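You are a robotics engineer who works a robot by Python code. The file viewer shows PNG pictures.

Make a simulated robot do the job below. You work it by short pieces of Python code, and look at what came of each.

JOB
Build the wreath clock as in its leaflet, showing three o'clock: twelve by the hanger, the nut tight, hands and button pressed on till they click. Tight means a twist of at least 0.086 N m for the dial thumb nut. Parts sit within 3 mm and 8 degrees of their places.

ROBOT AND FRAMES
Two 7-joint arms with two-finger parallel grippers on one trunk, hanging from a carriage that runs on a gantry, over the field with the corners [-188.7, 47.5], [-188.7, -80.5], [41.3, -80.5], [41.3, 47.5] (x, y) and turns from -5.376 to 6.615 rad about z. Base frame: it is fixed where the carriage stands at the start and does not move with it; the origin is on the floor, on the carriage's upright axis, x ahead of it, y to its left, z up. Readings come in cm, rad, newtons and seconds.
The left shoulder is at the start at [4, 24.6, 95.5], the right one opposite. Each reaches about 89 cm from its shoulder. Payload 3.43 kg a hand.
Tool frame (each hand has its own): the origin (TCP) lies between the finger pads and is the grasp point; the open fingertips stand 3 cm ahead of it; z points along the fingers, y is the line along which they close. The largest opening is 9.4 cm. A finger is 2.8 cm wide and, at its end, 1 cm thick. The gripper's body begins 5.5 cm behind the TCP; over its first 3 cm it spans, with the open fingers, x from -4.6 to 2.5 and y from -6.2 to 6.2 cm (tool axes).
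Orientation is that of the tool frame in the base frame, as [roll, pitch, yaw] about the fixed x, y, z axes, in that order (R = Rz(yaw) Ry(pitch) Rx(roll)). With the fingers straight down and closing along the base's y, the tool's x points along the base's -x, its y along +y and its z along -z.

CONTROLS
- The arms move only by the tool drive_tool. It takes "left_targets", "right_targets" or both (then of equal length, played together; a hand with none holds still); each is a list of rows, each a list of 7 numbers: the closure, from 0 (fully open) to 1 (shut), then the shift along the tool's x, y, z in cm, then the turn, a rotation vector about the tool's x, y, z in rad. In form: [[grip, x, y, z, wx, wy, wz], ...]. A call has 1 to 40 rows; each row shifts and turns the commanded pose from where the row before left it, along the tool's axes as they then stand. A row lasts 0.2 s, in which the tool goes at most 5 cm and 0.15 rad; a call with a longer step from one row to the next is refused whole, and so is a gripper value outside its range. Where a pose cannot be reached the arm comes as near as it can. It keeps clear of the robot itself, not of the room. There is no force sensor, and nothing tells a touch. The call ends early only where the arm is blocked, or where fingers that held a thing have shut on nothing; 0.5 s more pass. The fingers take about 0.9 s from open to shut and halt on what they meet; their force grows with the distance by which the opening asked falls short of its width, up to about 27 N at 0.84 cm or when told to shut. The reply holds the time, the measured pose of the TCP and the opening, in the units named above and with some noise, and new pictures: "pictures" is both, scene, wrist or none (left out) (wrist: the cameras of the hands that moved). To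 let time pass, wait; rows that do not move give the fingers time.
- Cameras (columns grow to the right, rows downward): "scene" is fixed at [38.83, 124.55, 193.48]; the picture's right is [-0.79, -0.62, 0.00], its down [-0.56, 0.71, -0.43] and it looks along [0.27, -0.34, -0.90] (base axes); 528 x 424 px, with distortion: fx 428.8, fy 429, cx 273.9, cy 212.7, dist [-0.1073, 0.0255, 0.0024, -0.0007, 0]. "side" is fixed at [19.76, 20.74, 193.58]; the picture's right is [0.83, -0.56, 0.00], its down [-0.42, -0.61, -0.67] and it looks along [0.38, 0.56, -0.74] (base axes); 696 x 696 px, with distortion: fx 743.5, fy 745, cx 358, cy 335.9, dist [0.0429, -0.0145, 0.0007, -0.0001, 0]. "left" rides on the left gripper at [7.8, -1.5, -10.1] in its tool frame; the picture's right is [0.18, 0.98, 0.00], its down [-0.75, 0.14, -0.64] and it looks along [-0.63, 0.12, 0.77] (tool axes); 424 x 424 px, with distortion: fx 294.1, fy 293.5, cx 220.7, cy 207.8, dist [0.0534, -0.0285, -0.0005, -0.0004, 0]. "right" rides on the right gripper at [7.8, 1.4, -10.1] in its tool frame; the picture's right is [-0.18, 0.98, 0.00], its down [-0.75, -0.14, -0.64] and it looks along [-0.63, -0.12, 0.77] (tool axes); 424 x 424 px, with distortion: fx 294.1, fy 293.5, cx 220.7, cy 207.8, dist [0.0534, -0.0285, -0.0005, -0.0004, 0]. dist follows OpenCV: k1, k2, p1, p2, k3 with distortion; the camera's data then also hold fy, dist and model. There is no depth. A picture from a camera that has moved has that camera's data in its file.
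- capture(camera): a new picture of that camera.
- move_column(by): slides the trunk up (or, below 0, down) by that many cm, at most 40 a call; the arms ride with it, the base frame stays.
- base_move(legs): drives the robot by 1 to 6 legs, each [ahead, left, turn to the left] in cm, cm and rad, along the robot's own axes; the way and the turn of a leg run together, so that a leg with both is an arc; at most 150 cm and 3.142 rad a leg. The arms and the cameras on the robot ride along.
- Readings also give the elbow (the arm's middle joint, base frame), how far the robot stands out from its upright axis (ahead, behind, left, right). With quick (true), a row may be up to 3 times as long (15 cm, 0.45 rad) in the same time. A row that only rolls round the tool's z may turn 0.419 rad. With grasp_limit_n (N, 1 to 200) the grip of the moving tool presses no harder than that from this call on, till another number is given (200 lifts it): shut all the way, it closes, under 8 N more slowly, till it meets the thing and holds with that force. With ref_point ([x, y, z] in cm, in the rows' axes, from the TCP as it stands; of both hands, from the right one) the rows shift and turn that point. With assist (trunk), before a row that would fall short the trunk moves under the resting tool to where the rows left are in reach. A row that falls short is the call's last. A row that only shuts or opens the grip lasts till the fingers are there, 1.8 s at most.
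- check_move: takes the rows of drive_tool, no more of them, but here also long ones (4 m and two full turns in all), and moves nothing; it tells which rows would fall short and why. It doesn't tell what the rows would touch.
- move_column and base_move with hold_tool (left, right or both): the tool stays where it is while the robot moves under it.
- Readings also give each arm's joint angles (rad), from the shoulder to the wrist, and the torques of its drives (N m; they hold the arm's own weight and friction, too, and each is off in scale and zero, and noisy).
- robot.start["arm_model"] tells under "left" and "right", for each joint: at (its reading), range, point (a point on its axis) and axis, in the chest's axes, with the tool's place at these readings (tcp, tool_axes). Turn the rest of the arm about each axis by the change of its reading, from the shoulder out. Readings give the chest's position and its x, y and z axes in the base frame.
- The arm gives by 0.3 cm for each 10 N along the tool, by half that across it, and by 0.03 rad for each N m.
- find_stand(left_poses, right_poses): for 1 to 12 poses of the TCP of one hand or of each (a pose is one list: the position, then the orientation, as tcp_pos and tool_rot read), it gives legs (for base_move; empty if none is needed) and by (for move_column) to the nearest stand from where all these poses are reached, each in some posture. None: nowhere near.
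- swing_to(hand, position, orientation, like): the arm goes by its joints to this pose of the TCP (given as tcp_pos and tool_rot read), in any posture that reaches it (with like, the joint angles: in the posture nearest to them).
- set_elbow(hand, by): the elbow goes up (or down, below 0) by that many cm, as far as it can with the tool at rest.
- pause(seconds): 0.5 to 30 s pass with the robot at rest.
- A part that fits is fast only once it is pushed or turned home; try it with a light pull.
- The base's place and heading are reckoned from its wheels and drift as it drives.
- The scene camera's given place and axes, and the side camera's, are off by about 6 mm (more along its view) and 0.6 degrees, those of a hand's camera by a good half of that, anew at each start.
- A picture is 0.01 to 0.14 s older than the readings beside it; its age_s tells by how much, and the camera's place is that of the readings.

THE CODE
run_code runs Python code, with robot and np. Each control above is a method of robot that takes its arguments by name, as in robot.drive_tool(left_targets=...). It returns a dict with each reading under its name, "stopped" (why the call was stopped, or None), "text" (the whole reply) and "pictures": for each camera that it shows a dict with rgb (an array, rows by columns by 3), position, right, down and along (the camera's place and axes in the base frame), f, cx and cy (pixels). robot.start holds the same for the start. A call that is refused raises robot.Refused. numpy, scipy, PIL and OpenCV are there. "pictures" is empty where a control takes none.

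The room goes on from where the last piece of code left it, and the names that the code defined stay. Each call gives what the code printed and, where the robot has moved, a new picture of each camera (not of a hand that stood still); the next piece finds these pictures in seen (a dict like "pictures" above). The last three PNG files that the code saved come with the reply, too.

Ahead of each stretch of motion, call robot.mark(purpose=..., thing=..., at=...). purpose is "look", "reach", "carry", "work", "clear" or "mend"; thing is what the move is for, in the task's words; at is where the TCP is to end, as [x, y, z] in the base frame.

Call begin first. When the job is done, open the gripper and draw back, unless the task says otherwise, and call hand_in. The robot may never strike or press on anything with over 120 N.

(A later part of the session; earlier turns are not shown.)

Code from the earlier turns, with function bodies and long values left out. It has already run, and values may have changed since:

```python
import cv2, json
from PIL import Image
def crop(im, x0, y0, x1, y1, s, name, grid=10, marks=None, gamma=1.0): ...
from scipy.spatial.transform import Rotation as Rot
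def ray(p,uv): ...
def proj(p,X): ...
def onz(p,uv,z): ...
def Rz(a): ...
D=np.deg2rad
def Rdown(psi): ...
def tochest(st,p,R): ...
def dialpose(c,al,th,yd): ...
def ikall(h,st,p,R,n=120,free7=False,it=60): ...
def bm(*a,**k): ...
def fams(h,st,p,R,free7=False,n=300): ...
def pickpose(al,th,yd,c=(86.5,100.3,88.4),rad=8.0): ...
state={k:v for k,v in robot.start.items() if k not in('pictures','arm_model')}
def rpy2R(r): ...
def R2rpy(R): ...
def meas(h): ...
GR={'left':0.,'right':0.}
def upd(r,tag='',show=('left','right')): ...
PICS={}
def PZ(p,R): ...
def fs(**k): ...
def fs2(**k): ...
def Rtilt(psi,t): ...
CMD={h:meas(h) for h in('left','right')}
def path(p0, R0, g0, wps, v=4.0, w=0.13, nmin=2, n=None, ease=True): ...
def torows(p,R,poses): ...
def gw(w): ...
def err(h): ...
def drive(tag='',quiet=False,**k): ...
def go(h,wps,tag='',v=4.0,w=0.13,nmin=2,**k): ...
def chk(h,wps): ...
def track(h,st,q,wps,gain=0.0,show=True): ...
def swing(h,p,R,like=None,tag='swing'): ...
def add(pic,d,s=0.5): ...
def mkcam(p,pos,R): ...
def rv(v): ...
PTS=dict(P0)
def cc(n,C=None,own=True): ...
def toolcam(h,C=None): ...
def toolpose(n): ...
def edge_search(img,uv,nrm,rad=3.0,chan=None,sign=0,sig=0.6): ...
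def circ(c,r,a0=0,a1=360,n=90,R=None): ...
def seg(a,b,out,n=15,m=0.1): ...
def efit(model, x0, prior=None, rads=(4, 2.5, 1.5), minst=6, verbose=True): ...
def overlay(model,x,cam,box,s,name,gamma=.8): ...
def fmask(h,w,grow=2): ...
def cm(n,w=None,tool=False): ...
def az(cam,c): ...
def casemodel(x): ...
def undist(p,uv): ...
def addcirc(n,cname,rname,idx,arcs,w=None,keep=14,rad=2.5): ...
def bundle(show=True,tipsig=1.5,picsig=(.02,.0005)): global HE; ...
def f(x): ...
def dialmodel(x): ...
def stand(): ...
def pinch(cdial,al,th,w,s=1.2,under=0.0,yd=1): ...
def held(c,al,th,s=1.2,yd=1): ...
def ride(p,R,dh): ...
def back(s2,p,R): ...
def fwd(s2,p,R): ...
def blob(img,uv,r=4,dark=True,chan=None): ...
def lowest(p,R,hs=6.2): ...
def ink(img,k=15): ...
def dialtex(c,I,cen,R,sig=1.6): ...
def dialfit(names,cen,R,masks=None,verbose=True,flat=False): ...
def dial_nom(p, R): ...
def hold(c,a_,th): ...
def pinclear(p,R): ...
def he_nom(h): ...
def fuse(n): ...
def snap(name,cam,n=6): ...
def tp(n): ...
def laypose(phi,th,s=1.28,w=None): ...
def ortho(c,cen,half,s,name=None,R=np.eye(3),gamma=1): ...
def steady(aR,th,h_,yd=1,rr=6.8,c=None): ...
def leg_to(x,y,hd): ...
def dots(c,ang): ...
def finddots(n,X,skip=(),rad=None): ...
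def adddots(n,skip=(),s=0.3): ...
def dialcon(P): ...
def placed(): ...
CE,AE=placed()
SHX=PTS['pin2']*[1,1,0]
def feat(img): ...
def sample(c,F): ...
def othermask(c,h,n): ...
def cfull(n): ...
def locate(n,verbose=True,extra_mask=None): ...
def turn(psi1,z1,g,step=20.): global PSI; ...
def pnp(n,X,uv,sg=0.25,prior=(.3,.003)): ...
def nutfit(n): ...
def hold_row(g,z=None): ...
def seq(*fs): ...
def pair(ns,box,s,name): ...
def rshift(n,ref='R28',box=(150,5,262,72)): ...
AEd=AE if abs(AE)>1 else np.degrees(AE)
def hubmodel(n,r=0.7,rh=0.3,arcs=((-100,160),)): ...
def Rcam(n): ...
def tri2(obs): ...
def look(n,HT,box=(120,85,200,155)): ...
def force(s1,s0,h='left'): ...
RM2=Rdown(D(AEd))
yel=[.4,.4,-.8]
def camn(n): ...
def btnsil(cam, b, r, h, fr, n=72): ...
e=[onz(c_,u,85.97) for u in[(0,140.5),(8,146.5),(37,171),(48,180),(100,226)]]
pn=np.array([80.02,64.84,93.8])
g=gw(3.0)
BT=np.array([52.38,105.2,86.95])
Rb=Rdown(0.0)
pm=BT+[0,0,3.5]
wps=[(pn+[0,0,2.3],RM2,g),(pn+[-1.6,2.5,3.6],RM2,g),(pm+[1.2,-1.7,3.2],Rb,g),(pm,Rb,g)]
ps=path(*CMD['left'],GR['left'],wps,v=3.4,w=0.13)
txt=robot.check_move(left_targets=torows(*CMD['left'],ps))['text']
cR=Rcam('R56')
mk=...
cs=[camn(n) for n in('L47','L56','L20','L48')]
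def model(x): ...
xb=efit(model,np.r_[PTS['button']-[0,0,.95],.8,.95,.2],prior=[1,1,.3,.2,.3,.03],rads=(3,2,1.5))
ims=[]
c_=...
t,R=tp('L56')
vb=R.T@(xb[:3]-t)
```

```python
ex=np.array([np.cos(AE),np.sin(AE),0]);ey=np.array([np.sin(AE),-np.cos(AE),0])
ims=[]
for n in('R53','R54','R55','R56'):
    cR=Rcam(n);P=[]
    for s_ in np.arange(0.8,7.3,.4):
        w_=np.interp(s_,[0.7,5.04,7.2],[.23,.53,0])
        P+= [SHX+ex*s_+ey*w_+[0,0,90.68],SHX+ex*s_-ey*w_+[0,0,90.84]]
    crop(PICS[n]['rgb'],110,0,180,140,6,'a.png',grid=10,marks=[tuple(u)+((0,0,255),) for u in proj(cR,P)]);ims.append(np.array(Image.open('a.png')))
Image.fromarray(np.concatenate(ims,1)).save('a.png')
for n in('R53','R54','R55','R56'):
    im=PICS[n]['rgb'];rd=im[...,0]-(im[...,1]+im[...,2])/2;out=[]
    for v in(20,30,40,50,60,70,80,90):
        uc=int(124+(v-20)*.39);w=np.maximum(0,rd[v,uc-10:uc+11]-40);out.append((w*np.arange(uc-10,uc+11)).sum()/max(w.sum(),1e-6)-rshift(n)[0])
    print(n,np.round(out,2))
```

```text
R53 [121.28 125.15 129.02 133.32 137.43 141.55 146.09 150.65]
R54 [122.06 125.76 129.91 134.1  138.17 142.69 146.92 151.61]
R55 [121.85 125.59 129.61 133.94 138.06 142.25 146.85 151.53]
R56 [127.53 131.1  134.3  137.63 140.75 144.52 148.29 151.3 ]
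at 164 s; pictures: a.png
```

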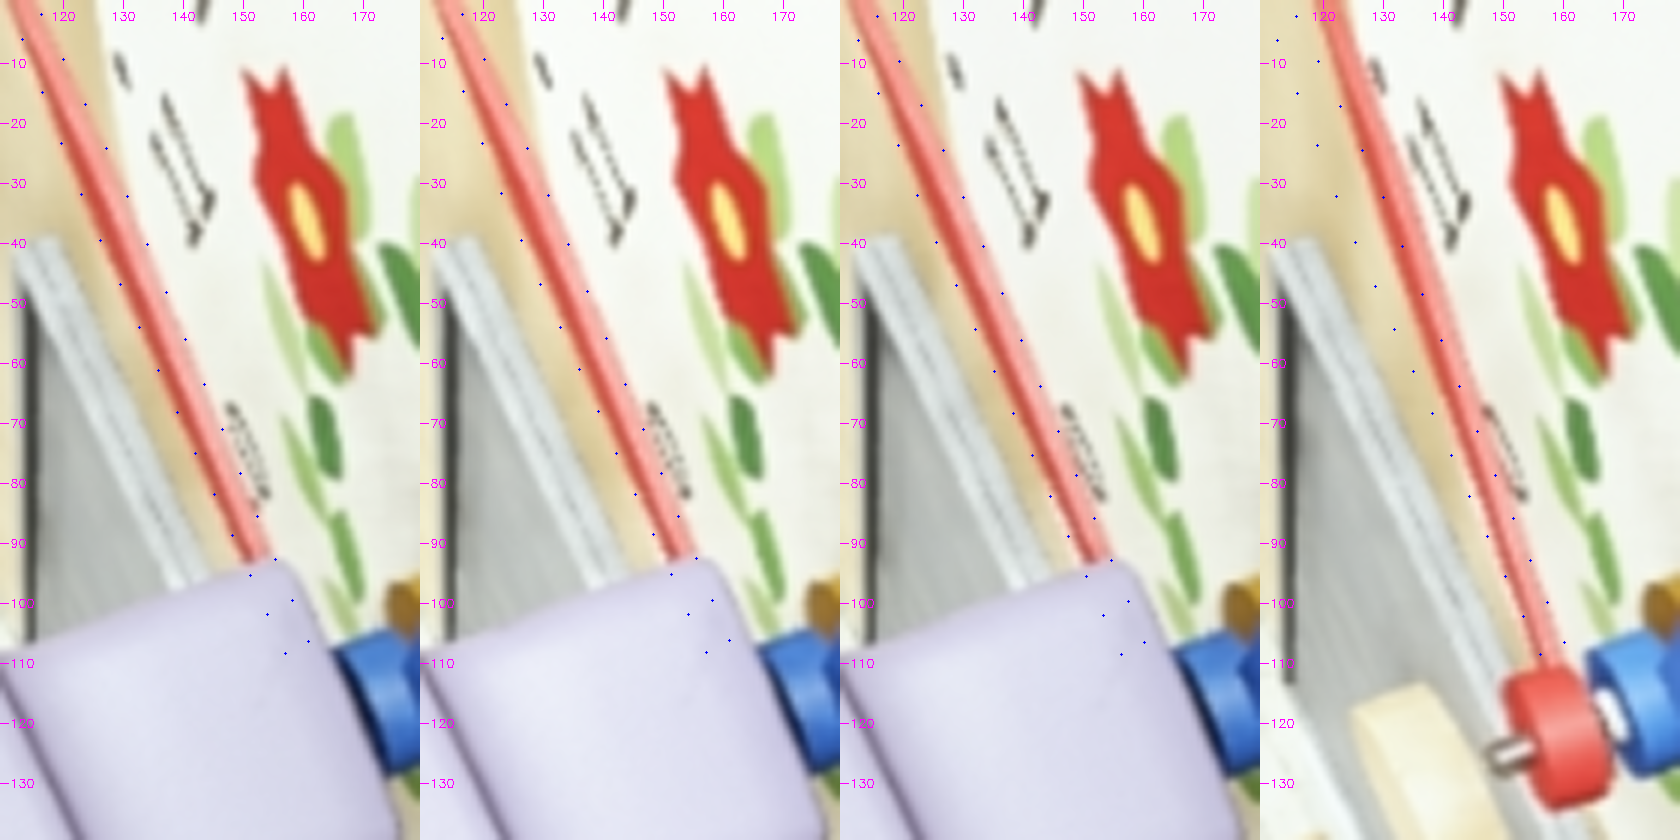

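```python
snap('D56','side',6);snap('S56','scene',6)
def bl(n):
    im=PICS[n]['rgb'];rd=im[...,0]-(im[...,1]+im[...,2])/2;out=[];cR=Rcam(n)
    for v in range(4,92,4):
        uc=int(124+(v-20)*.39);w=np.maximum(0,rd[v,uc-10:uc+11]-55);u=(w*np.arange(uc-10,uc+11)).sum()/w.sum()
        o,dd=ray(cR,(u,v));X=o+dd*((SHX-o)@ey)/(dd@ey);out.append(((X-SHX)@ex,X[2]))
    out=np.array(out);k=np.polyfit(out[:,0],out[:,1],1);return np.degrees(np.arctan(k[0])).round(2),k[1].round(3)
for n in('R52','R53','R54','R55','R56'):
    try: print(n,bl(n))
    except Exception as e: print(n,e)
def bshift(n,ref='R47',box=(184,92,203,121)):
    f=lambda im:np.float32(im[...,2]-(im[...,0]+im[...,1])/2)[box[1]:box[3],box[0]:box[2]].clip(0,None)
    _,M=cv2.findTransformECC(f(PICS[ref]['rgb']),f(PICS[n]['rgb']),np.eye(2,3,dtype=np.float32),cv2.MOTION_TRANSLATION,(3,100,1e-6),None,3);return M[:,2]
for n in('R44','R45','R46','R47','R49','R54','R55','R56'): print(n,'hour blade',bshift(n).round(2),'dial',(rshift(n)-rshift('R47')).round(2))
a=ortho(cc('D56')|{'rgb':PICS['D56']['rgb']},SHX+[0,0,90.6],9,45,R=Rz(AE-np.pi/2));b=ortho(cc('S56')|{'rgb':PICS['S56']['rgb']},SHX+[0,0,90.6],9,45,R=Rz(AE-np.pi/2))
Image.fromarray(np.concatenate([a,b],1)).save('a.png')
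```

```text
code111:5: RuntimeWarning: invalid value encountered in scalar divide
  uc=int(124+(v-20)*.39);w=np.maximum(0,rd[v,uc-10:uc+11]-55);u=(w*np.arange(uc-10,uc+11)).sum()/w.sum()
R52 SVD did not converge in Linear Least Squares
R53 (np.float64(-0.85), np.float64(90.87))
R54 (np.float64(-0.76), np.float64(90.82))
R55 (np.float64(-0.67), np.float64(90.818))
R56 (np.float64(-5.28), np.float64(90.946))
R44 hour blade [ 0.13 -0.03] dial [ 0.23 -0.28]
R45 hour blade [ 0.28 -0.05] dial [ 0.43 -0.33]
R46 hour blade [-0.36  0.14] dial [-0.32 -0.07]
R47 hour blade [ 0. -0.] dial [0. 0.]
R49 hour blade [ 0.21 -0.09] dial [ 0.23 -0.24]
R54 hour blade [ 0.43 -0.16] dial [ 0.53 -0.3 ]
R55 hour blade [0.05 0.1 ] dial [-0.25  0.01]
R56 hour blade [-0.31 -0.24] dial [-0.38  0.04]
at 164 s; pictures: a.png
```

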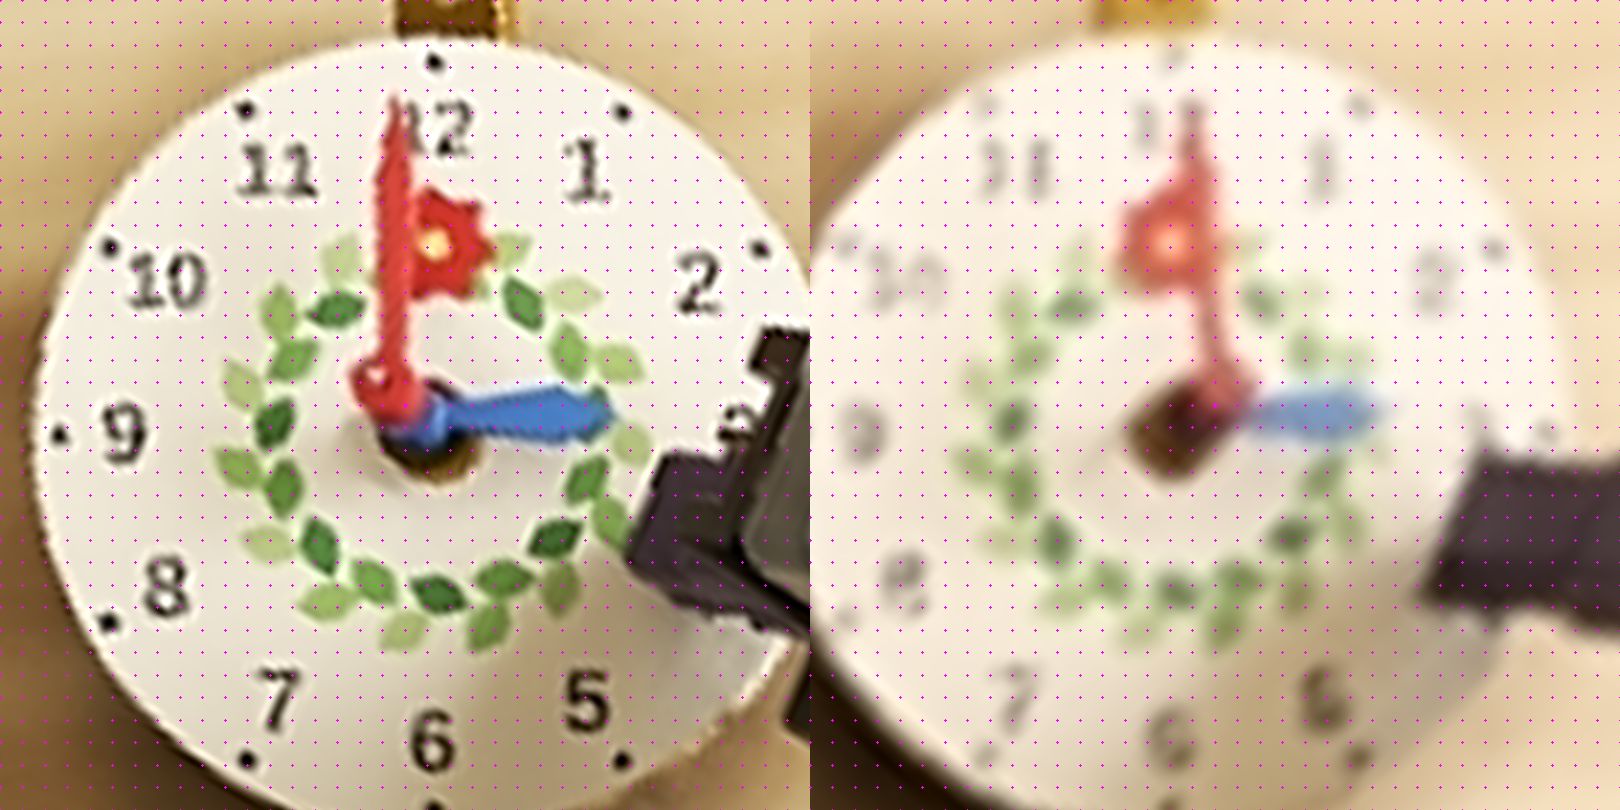

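```python
Rt_=Rdown(D(AEd+1.5))@rv(np.array([0,-D(4.8),0]))
hc=np.array([79.97,64.85,91.06]);pt_=hc-Rt_@[0,0,2.85];print(pt_,Rt_[:,0])
robot.mark(purpose='mend',thing='minute hand',at=[float(v) for v in pt_])
p0=CMD['left'][0];g=gw(2.6)
wps=[(p0+[0.1,-0.1,2.0],Rb,GR['left']),(p0+[2.2,-3,4.6],Rb,g),(pt_+[-0.6,1.0,3.4],Rt_,g),(pt_+[0.1,0,1.5],Rt_,g),(pt_,Rt_,g)]
ps=path(*CMD['left'],GR['left'],wps,v=3.2,w=0.13)
ps=ps[:-1]+[((ps[-2][0]+pt_*3)/4,Rt_,g),ps[-1]]
txt=robot.check_move(left_targets=torows(*CMD['left'],ps))['text'];print(len(ps),txt)
for q in ps[:3]+ps[-5:]: print(q[0].round(2))
if 'every row' in txt:
    drive('back to minute',left=ps)
    t,R,c=look(57,np.array([0,0,2.55]),box=(125,85,205,160))
    crop(PICS['L57']['rgb'],160,0,300,200,5,'b.png',grid=10)
    print(bl('R57'))
```

```text
[80.206 64.817 93.9  ] [ 0.987 -0.136 -0.084]
19 every row is in reach
[ 52.4  105.18  91.38]
[ 52.88 104.58  93.53]
[ 54.77 101.94  95.09]
[78.4  67.56 97.29]
[79.75 65.61 97.21]
[80.3  64.82 94.77]
[80.23 64.82 94.12]
[80.21 64.82 93.9 ]
back to minute t 168.3 stopped: None
   left [80.15, 64.94, 93.92] [3.14, 0.086, -0.139] w 2.62 q [-0.852, 2.47, 0.506, 1.475, -1.127, 0.66, -0.703] tau [20.17, 6.61, 7.51, -3.86, -0.33, -0.29, -0.06]
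   err left [-0.056  0.123  0.02 ] [-0.001  0.002 -0.001]
L57 pnp [-0.135 -0.175 -0.051 -0.001  0.001  0.002] res [-0.  -0.1  0.   0.1  0.  -0. ] tool [80.031 64.756 93.933] z [-0.086  0.01  -0.996] psi -7.9
dots [2, 3, 8] hub top [79.81  64.782 91.392] off axis [-0.067 -0.003] rshift [-0.391  0.174]
(np.float64(-5.26), np.float64(90.943))
at 168 s; pictures: scene, left, side, a.png, c.png, b.png
```

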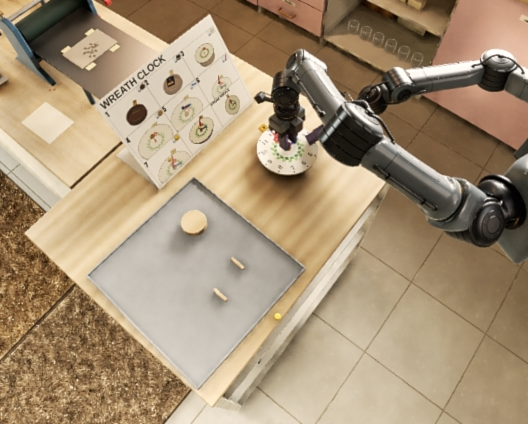

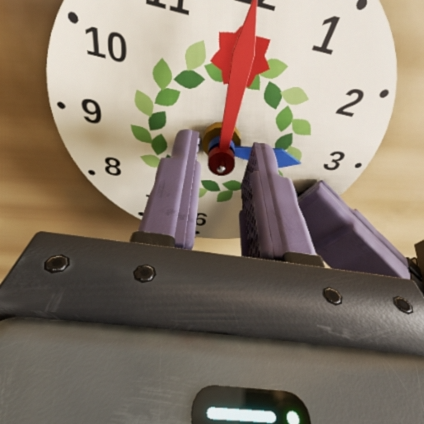

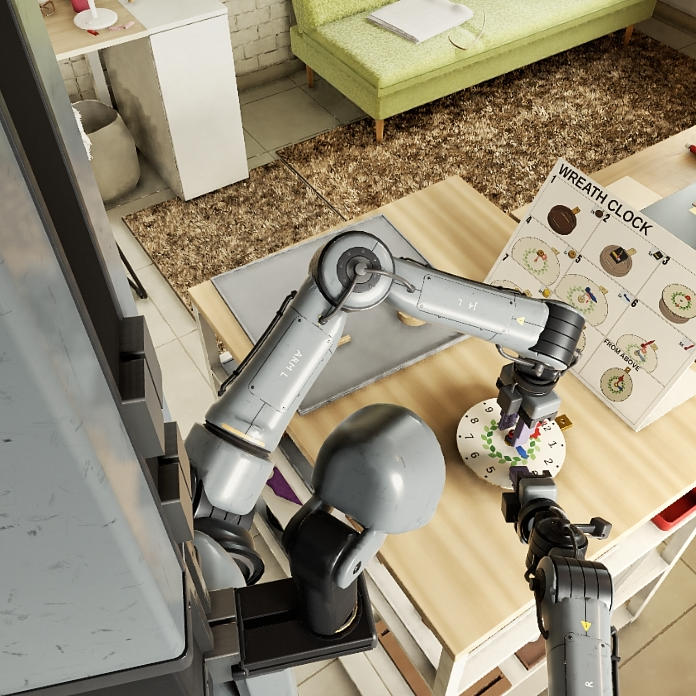

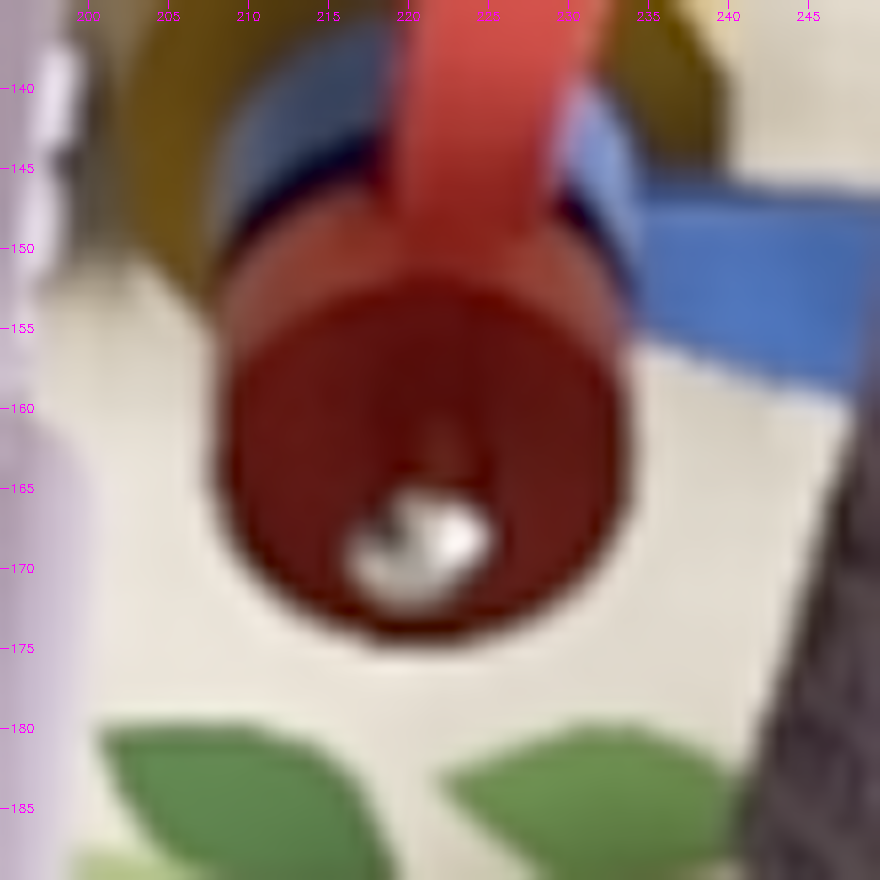

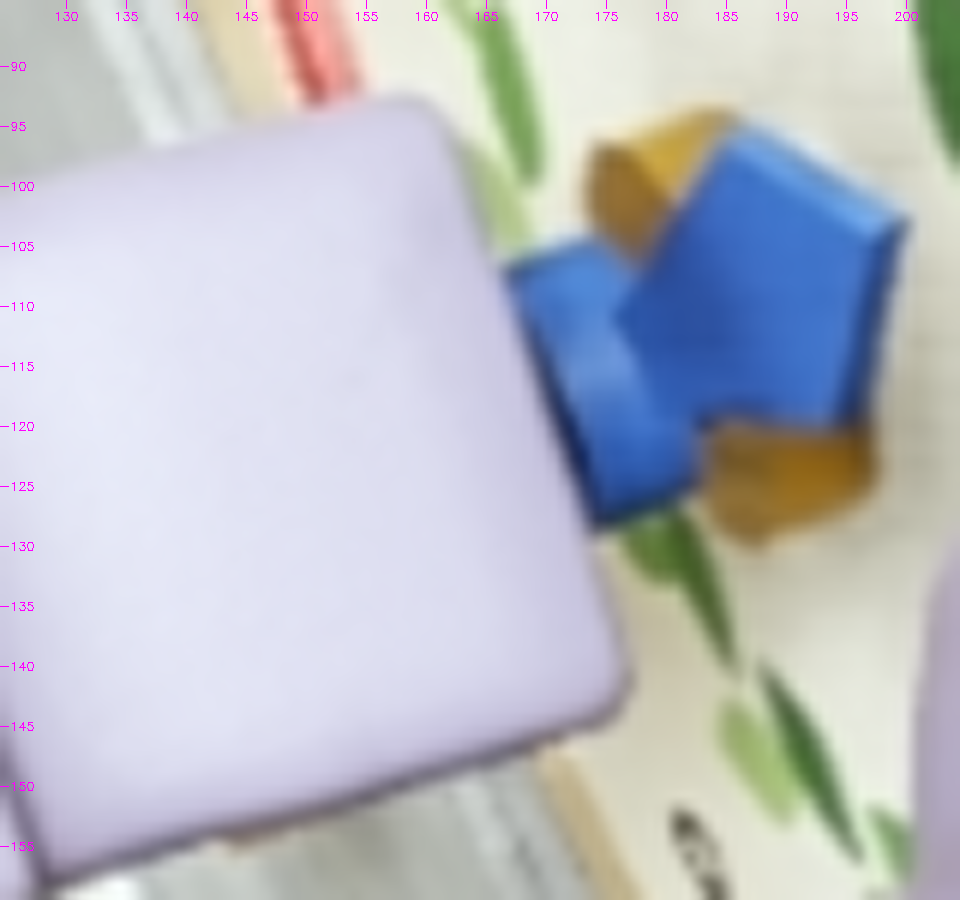

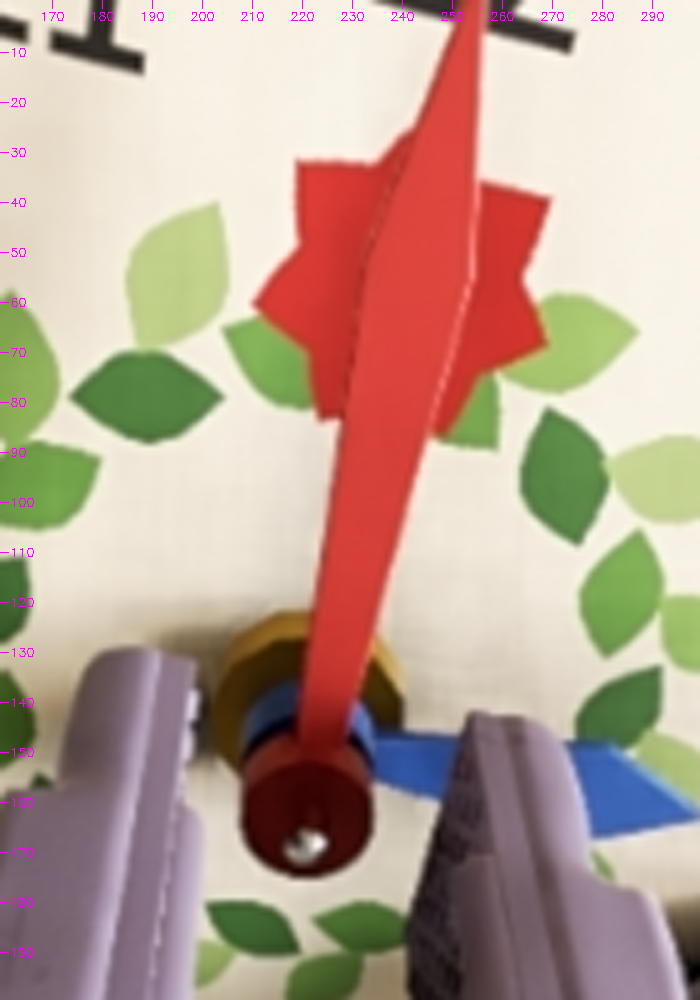

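```python
robot.mark(purpose='mend',thing='minute hand',at=[float(hc[0]),float(hc[1]),96.4])
p1=hc+[0,0,2.85]
ps=[(pt_,Rt_,1.0)]
for f in(.35,.7,1.0):
    Rf=Rt_@rv(Rot.from_matrix(Rt_.T@RM2).as_rotvec()*f);ps.append((hc+[0,0,.2*f]-Rf@[0,0,2.85],Rf,1.0))
ps.append((p1+[0,0,.55],RM2,1.0))
drive('regrip minute',left=ps)
MUBT=np.array([0.08,0,2.55])
t,R,c=look(58,MUBT,box=(115,85,195,160))
print(force(PICS['L58']['state'],PICS['L51']['state']))
if t[2]>94.25 and state['left_width']>1.1:
    go('left',[(p1+[0,0,2.5],RM2,1.0)],'lift minute',v=0.6)
    t,R,c=look(59,MUBT,box=(95,85,185,170))
    print(force(PICS['L59']['state'],PICS['L51']['state']),CMD['left'][0])
```

```text
regrip minute t 170.1 stopped: None
   left [79.92, 64.87, 94.42] [-3.139, 0.008, -0.161] w 1.3 q [-0.796, 2.419, 0.513, 1.564, -1.1, 0.56, -0.674] tau [19.03, 7.94, 8.17, -4.12, -0.36, -0.24, -0.19]
   err left [-0.05  0.02 -0.04] [0.004 0.007 0.003]
L58 pnp [-0.062 -0.066  0.018 -0.002 -0.001  0.003] res [-0.1  0.   0.1  0.1  0.  -0.   0.1  0.  -0.  -0.  -0.1 -0. ] tool [79.88  64.788 94.483] z [-0.006  0.002 -1.   ] psi -9.11
dots [2, 3, 7, 8, 9, 10] hub top [79.943 64.78  91.933] off axis [ 0.065 -0.005] rshift [-0.397  0.221]
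[-0.953 -0.682  1.534]
lift minute t 171.5 stopped: None
   left [79.96, 64.9, 96.34] [-3.139, 0.008, -0.161] w 1.3 q [-0.759, 2.433, 0.508, 1.557, -1.127, 0.592, -0.688] tau [18.91, 8.26, 8.63, -4.07, -0.42, -0.18, -0.11]
   err left [-0.01  0.05 -0.07] [0.004 0.007 0.003]
L59 pnp [-0.1   -0.14   0.08  -0.002 -0.     0.002] res [-0.1 -0.   0.   0.2  0.  -0.   0.2 -0.   0.1 -0.  -0.1 -0. ] tool [79.874 64.801 96.419] z [-0.007  0.003 -1.   ] psi -9.09
dots [2, 3, 7, 8, 9, 10] hub top [79.936 64.795 93.868] off axis [0.059 0.01 ] rshift [-0.414  0.227]
[-1.367 -1.054  1.982] [79.97 64.85 96.41]
at 172 s; pictures: scene, left, side, a.png, c.png
```

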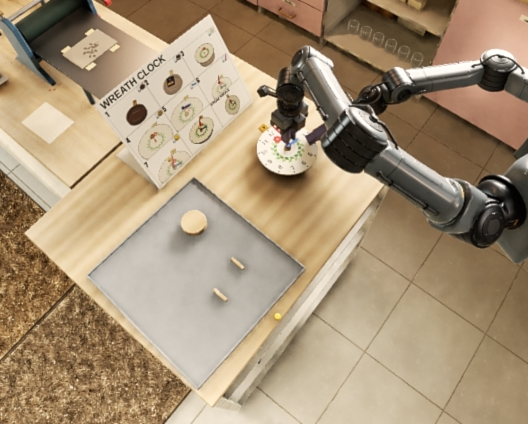

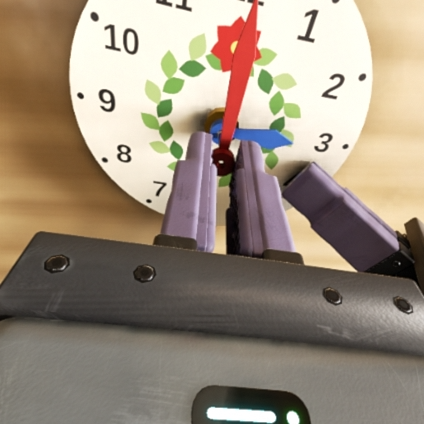

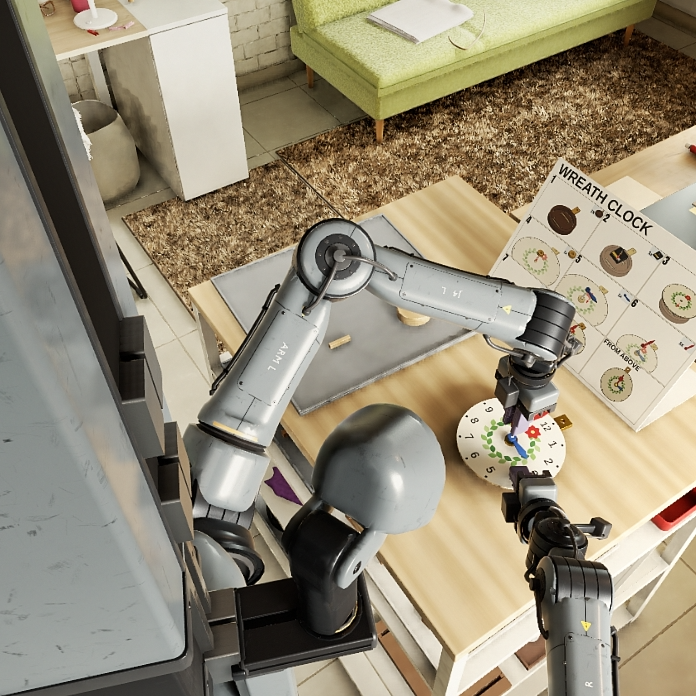

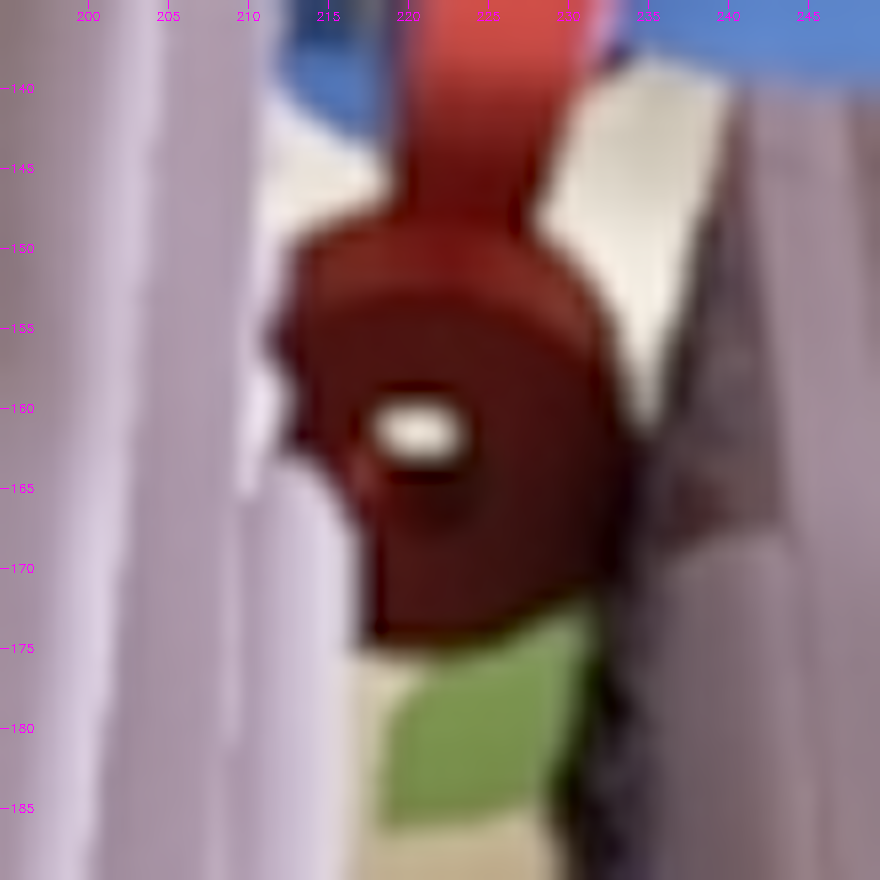

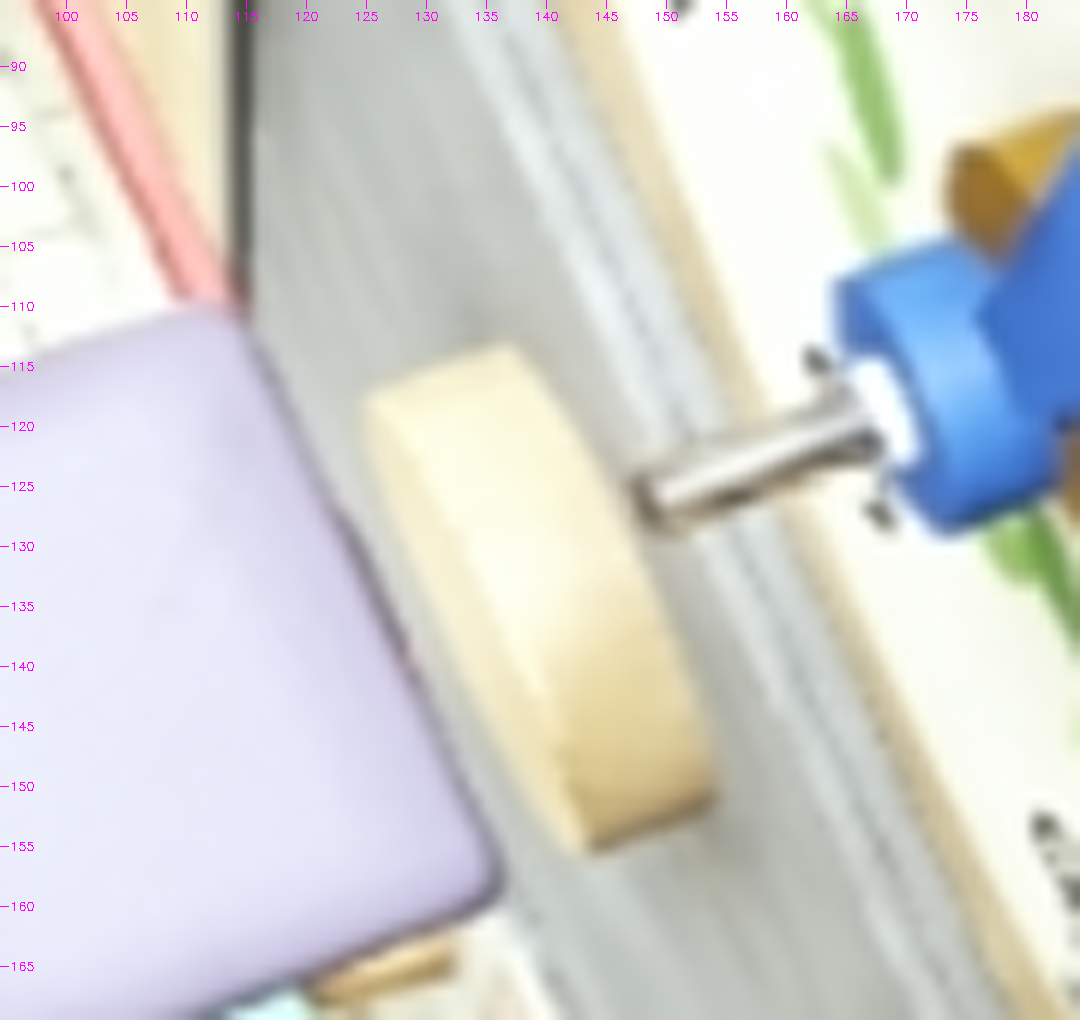

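```python
def bl2(n):
    t,R,c=PICS['L%d'%n]['loc'];im=PICS['R%d'%n]['rgb'];rd=im[...,0]-(im[...,1]+im[...,2])/2;cR=Rcam('R%d'%n);out=[]
    from scipy.ndimage import map_coordinates
    for s_ in np.arange(1.9,6.2,.2):
        zz=np.arange(2.4,3.7,.02);uv=proj(cR,[t+R@[s_,0,z] for z in zz])
        if uv[:,1].min()<1: continue
        w=map_coordinates(im[...,0]-im[...,1],[uv[:,1],uv[:,0]],order=1);w=np.minimum(np.maximum(0,w-30),25)
        if w.sum()>0: out.append((s_,(w*zz).sum()/w.sum()))
    out=np.array(out);k=np.polyfit(out[:,0],out[:,1],1);return 'tilt in tool',np.degrees(np.arctan(k[0])).round(2),'z',k[1].round(3),'tool x dip',np.degrees(-R[2,0]).round(2)
for n in(49,50,52,53,54,55,58,59): print(n,bl2(n))
for n in(49,59): print(n,blob(PICS['L%d'%n]['rgb'],(220.5,162),4,dark=False))
pair(['L49','L59'],(200,0,280,185),5,'a.png')
```

```text
49 ('tilt in tool', np.float64(0.39), 'z', np.float64(3.055), 'tool x dip', np.float64(0.2))
50 ('tilt in tool', np.float64(0.45), 'z', np.float64(3.049), 'tool x dip', np.float64(0.17))
52 ('tilt in tool', np.float64(-0.16), 'z', np.float64(3.102), 'tool x dip', np.float64(0.16))
53 ('tilt in tool', np.float64(0.38), 'z', np.float64(3.038), 'tool x dip', np.float64(0.21))
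54 ('tilt in tool', np.float64(0.36), 'z', np.float64(3.05), 'tool x dip', np.float64(0.15))
55 ('tilt in tool', np.float64(0.13), 'z', np.float64(3.06), 'tool x dip', np.float64(0.23))
58 ('tilt in tool', np.float64(0.08), 'z', np.float64(3.075), 'tool x dip', np.float64(0.38))
59 ('tilt in tool', np.float64(0.73), 'z', np.float64(3.031), 'tool x dip', np.float64(0.4))
49 [220.436 162.903]
59 [220.655 161.479]
at 172 s; pictures: a.png
```

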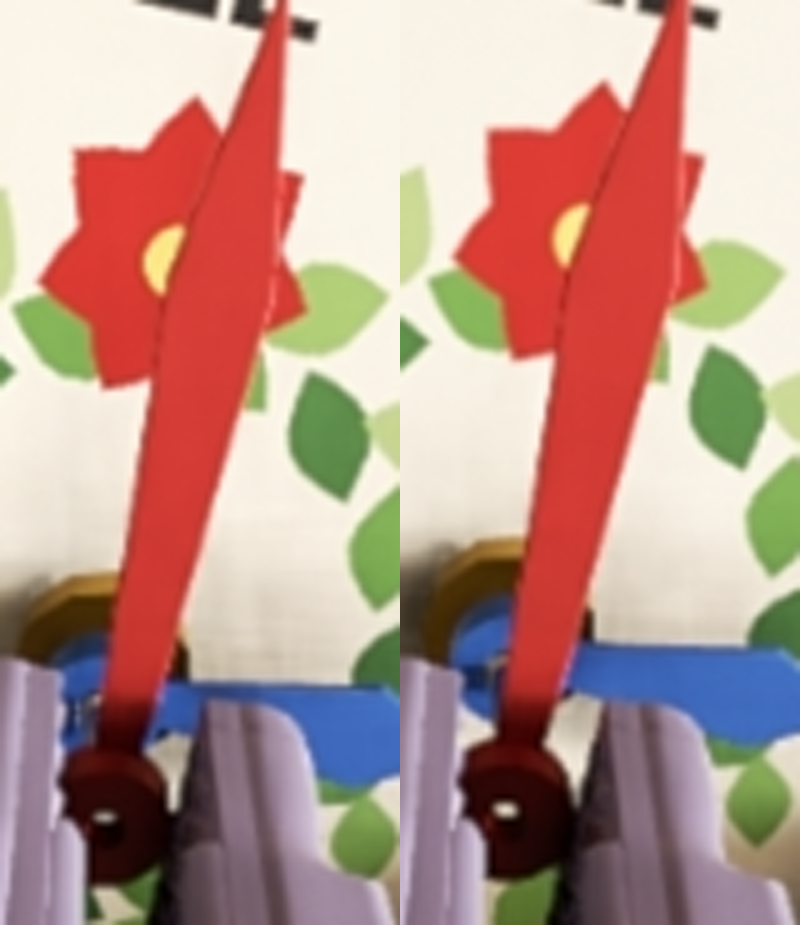

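```python
MUBT=np.array([0.035,0,2.62])
pb=np.array([79.97,64.85,95.05])
robot.mark(purpose='mend',thing='minute hand',at=[79.97,64.85,93.8])
go('left',[(pb,RM2,1.0)],'lower minute',v=0.5)
t,R,c=look(60,MUBT,box=(115,85,195,160))
off=(t+R@MUBT-SHX)[:2]-[0.013,0.008]
if np.linalg.norm(off)<0.04:
    go('left',[(pb+[-off[0]*.7,-off[1]*.7,-0.95],RM2,1.0)],'enter minute',v=0.25)
    t,R,c=look(61,MUBT,box=(125,85,205,160))
    print(force(PICS['L61']['state'],PICS['L60']['state']),CMD['left'][0])
```

```text
lower minute t 172.8 stopped: None
   left [80.08, 64.84, 94.97] [-3.139, 0.008, -0.161] w 1.3 q [-0.784, 2.426, 0.508, 1.56, -1.103, 0.572, -0.675] tau [18.58, 7.45, 8.35, -4.05, -0.27, -0.31, -0.13]
   err left [ 0.11 -0.01 -0.08] [0.004 0.007 0.003]
L60 pnp [-0.185 -0.025  0.128 -0.002 -0.001  0.002] res [-0.1  0.   0.1  0.1  0.1 -0.   0.1  0.  -0.  -0.  -0.1 -0. ] tool [79.902 64.774 95.127] z [-0.007  0.002 -1.   ] psi -9.12
dots [2, 3, 7, 8, 9, 10] hub top [79.919 64.774 92.507] off axis [ 0.041 -0.011] rshift [-0.42   0.265]
enter minute t 174.1 stopped: None
   left [80.0, 64.88, 94.17] [-3.139, 0.008, -0.161] w 1.3 q [-0.799, 2.423, 0.506, 1.566, -1.089, 0.559, -0.668] tau [19.11, 7.03, 8.54, -4.12, -0.23, -0.44, -0.11]
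   err left [0.05  0.017 0.07 ] [0.004 0.007 0.003]
L61 pnp [-0.154 -0.08  -0.028 -0.003  0.     0.003] res [-0.  -0.2 -0.1  0.1  0.   0.2 -0.  -0.   0.1  0.   0.1 -0.  -0.   0. ] tool [79.894 64.799 94.194] z [-0.008  0.    -1.   ] psi -9.07
dots [1, 2, 3, 7, 8, 9, 10] hub top [79.908 64.795 91.573] off axis [0.03 0.01] rshift [-0.384  0.262]
[0.363 0.091 0.579] [79.95  64.863 94.1  ]
at 174 s; pictures: scene, left, side, a.png, c.png
```

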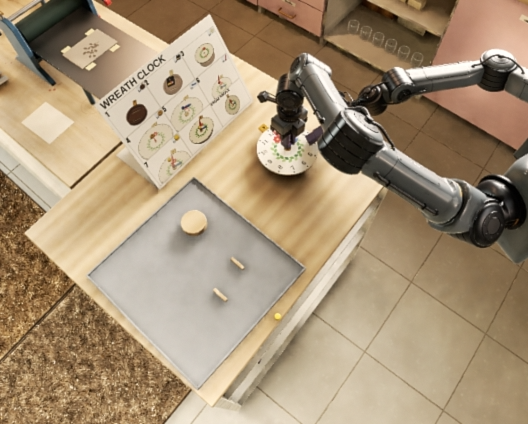

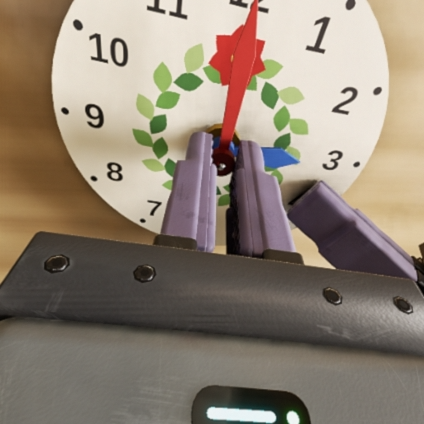

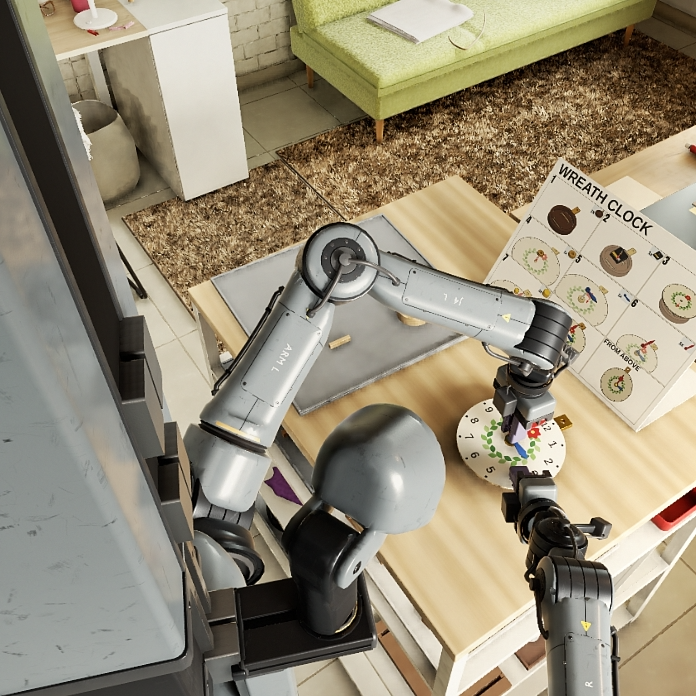

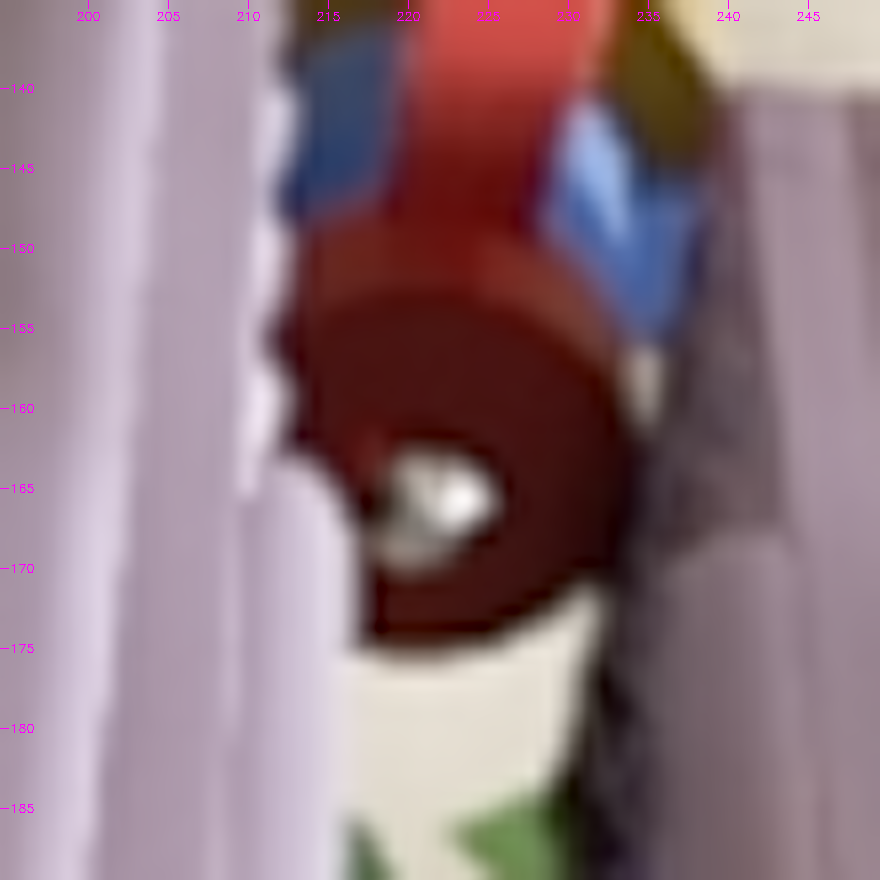

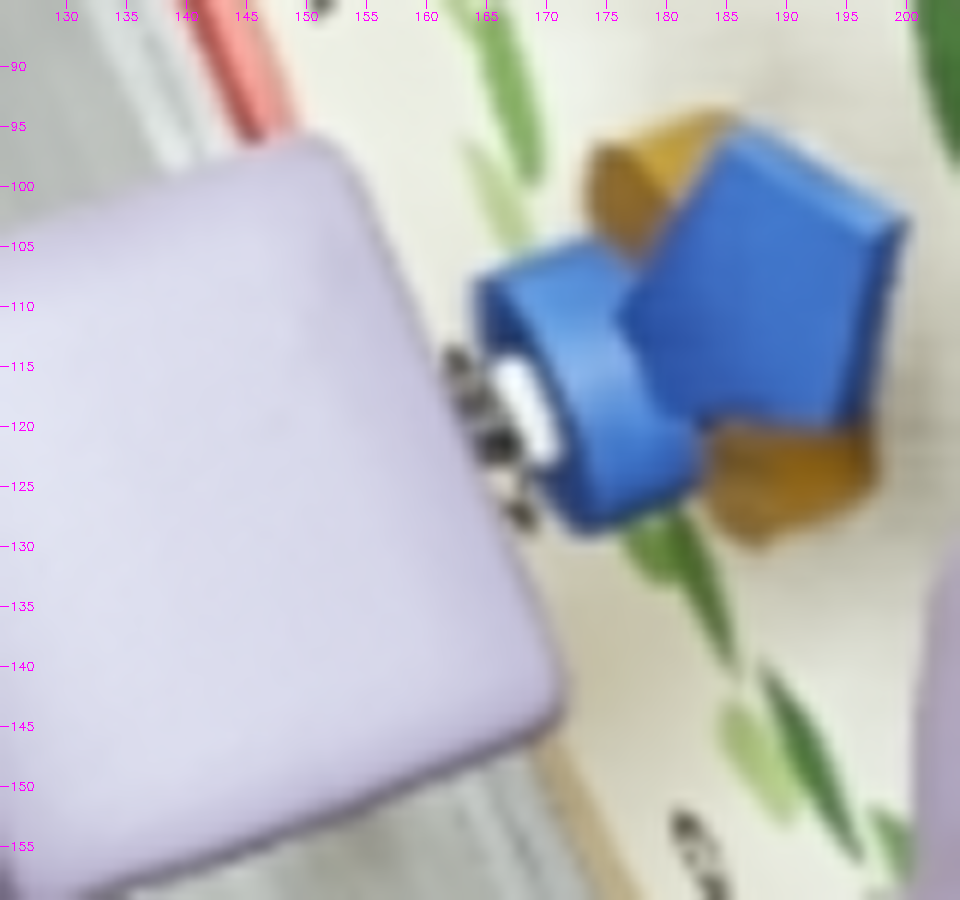

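```python
pd_=np.array([79.93,64.86,92.95])
robot.mark(purpose='work',thing='minute hand',at=[79.93,64.86,93.8])
ps=path(*CMD['left'],GR['left'],[(pd_,RM2,1.0)],v=0.28);ps.append(ps[-1])
drive('press minute home',left=ps)
t,R,c=look(62,MUBT,box=(125,85,205,160))
print(force(PICS['L62']['state'],PICS['L60']['state']),bl('R62'),bl2(62))
```

```text
press minute home t 175.6 stopped: None
   left [80.03, 64.88, 93.63] [-3.141, 0.008, -0.161] w 1.31 q [-0.808, 2.419, 0.506, 1.569, -1.077, 0.55, -0.661] tau [12.71, 5.78, 4.63, -2.34, 0.28, -1.37, -0.07]
   err left [0.1  0.02 0.68] [0.002 0.008 0.003]
L62 pnp [-0.147 -0.039  0.023 -0.001 -0.002  0.003] res [-0.   0.1 -0.   0.  -0.   0.1  0.2 -0.   0.2  0.  -0.  -0.  -0.1 -0.1] tool [79.88  64.797 93.678] z [-0.006  0.001 -1.   ] psi -9.05
dots [1, 2, 3, 7, 8, 9, 10] hub top [79.898 64.795 91.058] off axis [0.021 0.01 ] rshift [-0.066  0.107]
[  4.375   0.469 -15.35 ] (np.float64(-0.78), np.float64(90.816)) ('tilt in tool', np.float64(0.22), 'z', np.float64(2.908), 'tool x dip', np.float64(0.37))
at 176 s; pictures: scene, left, side, a.png, c.png
```

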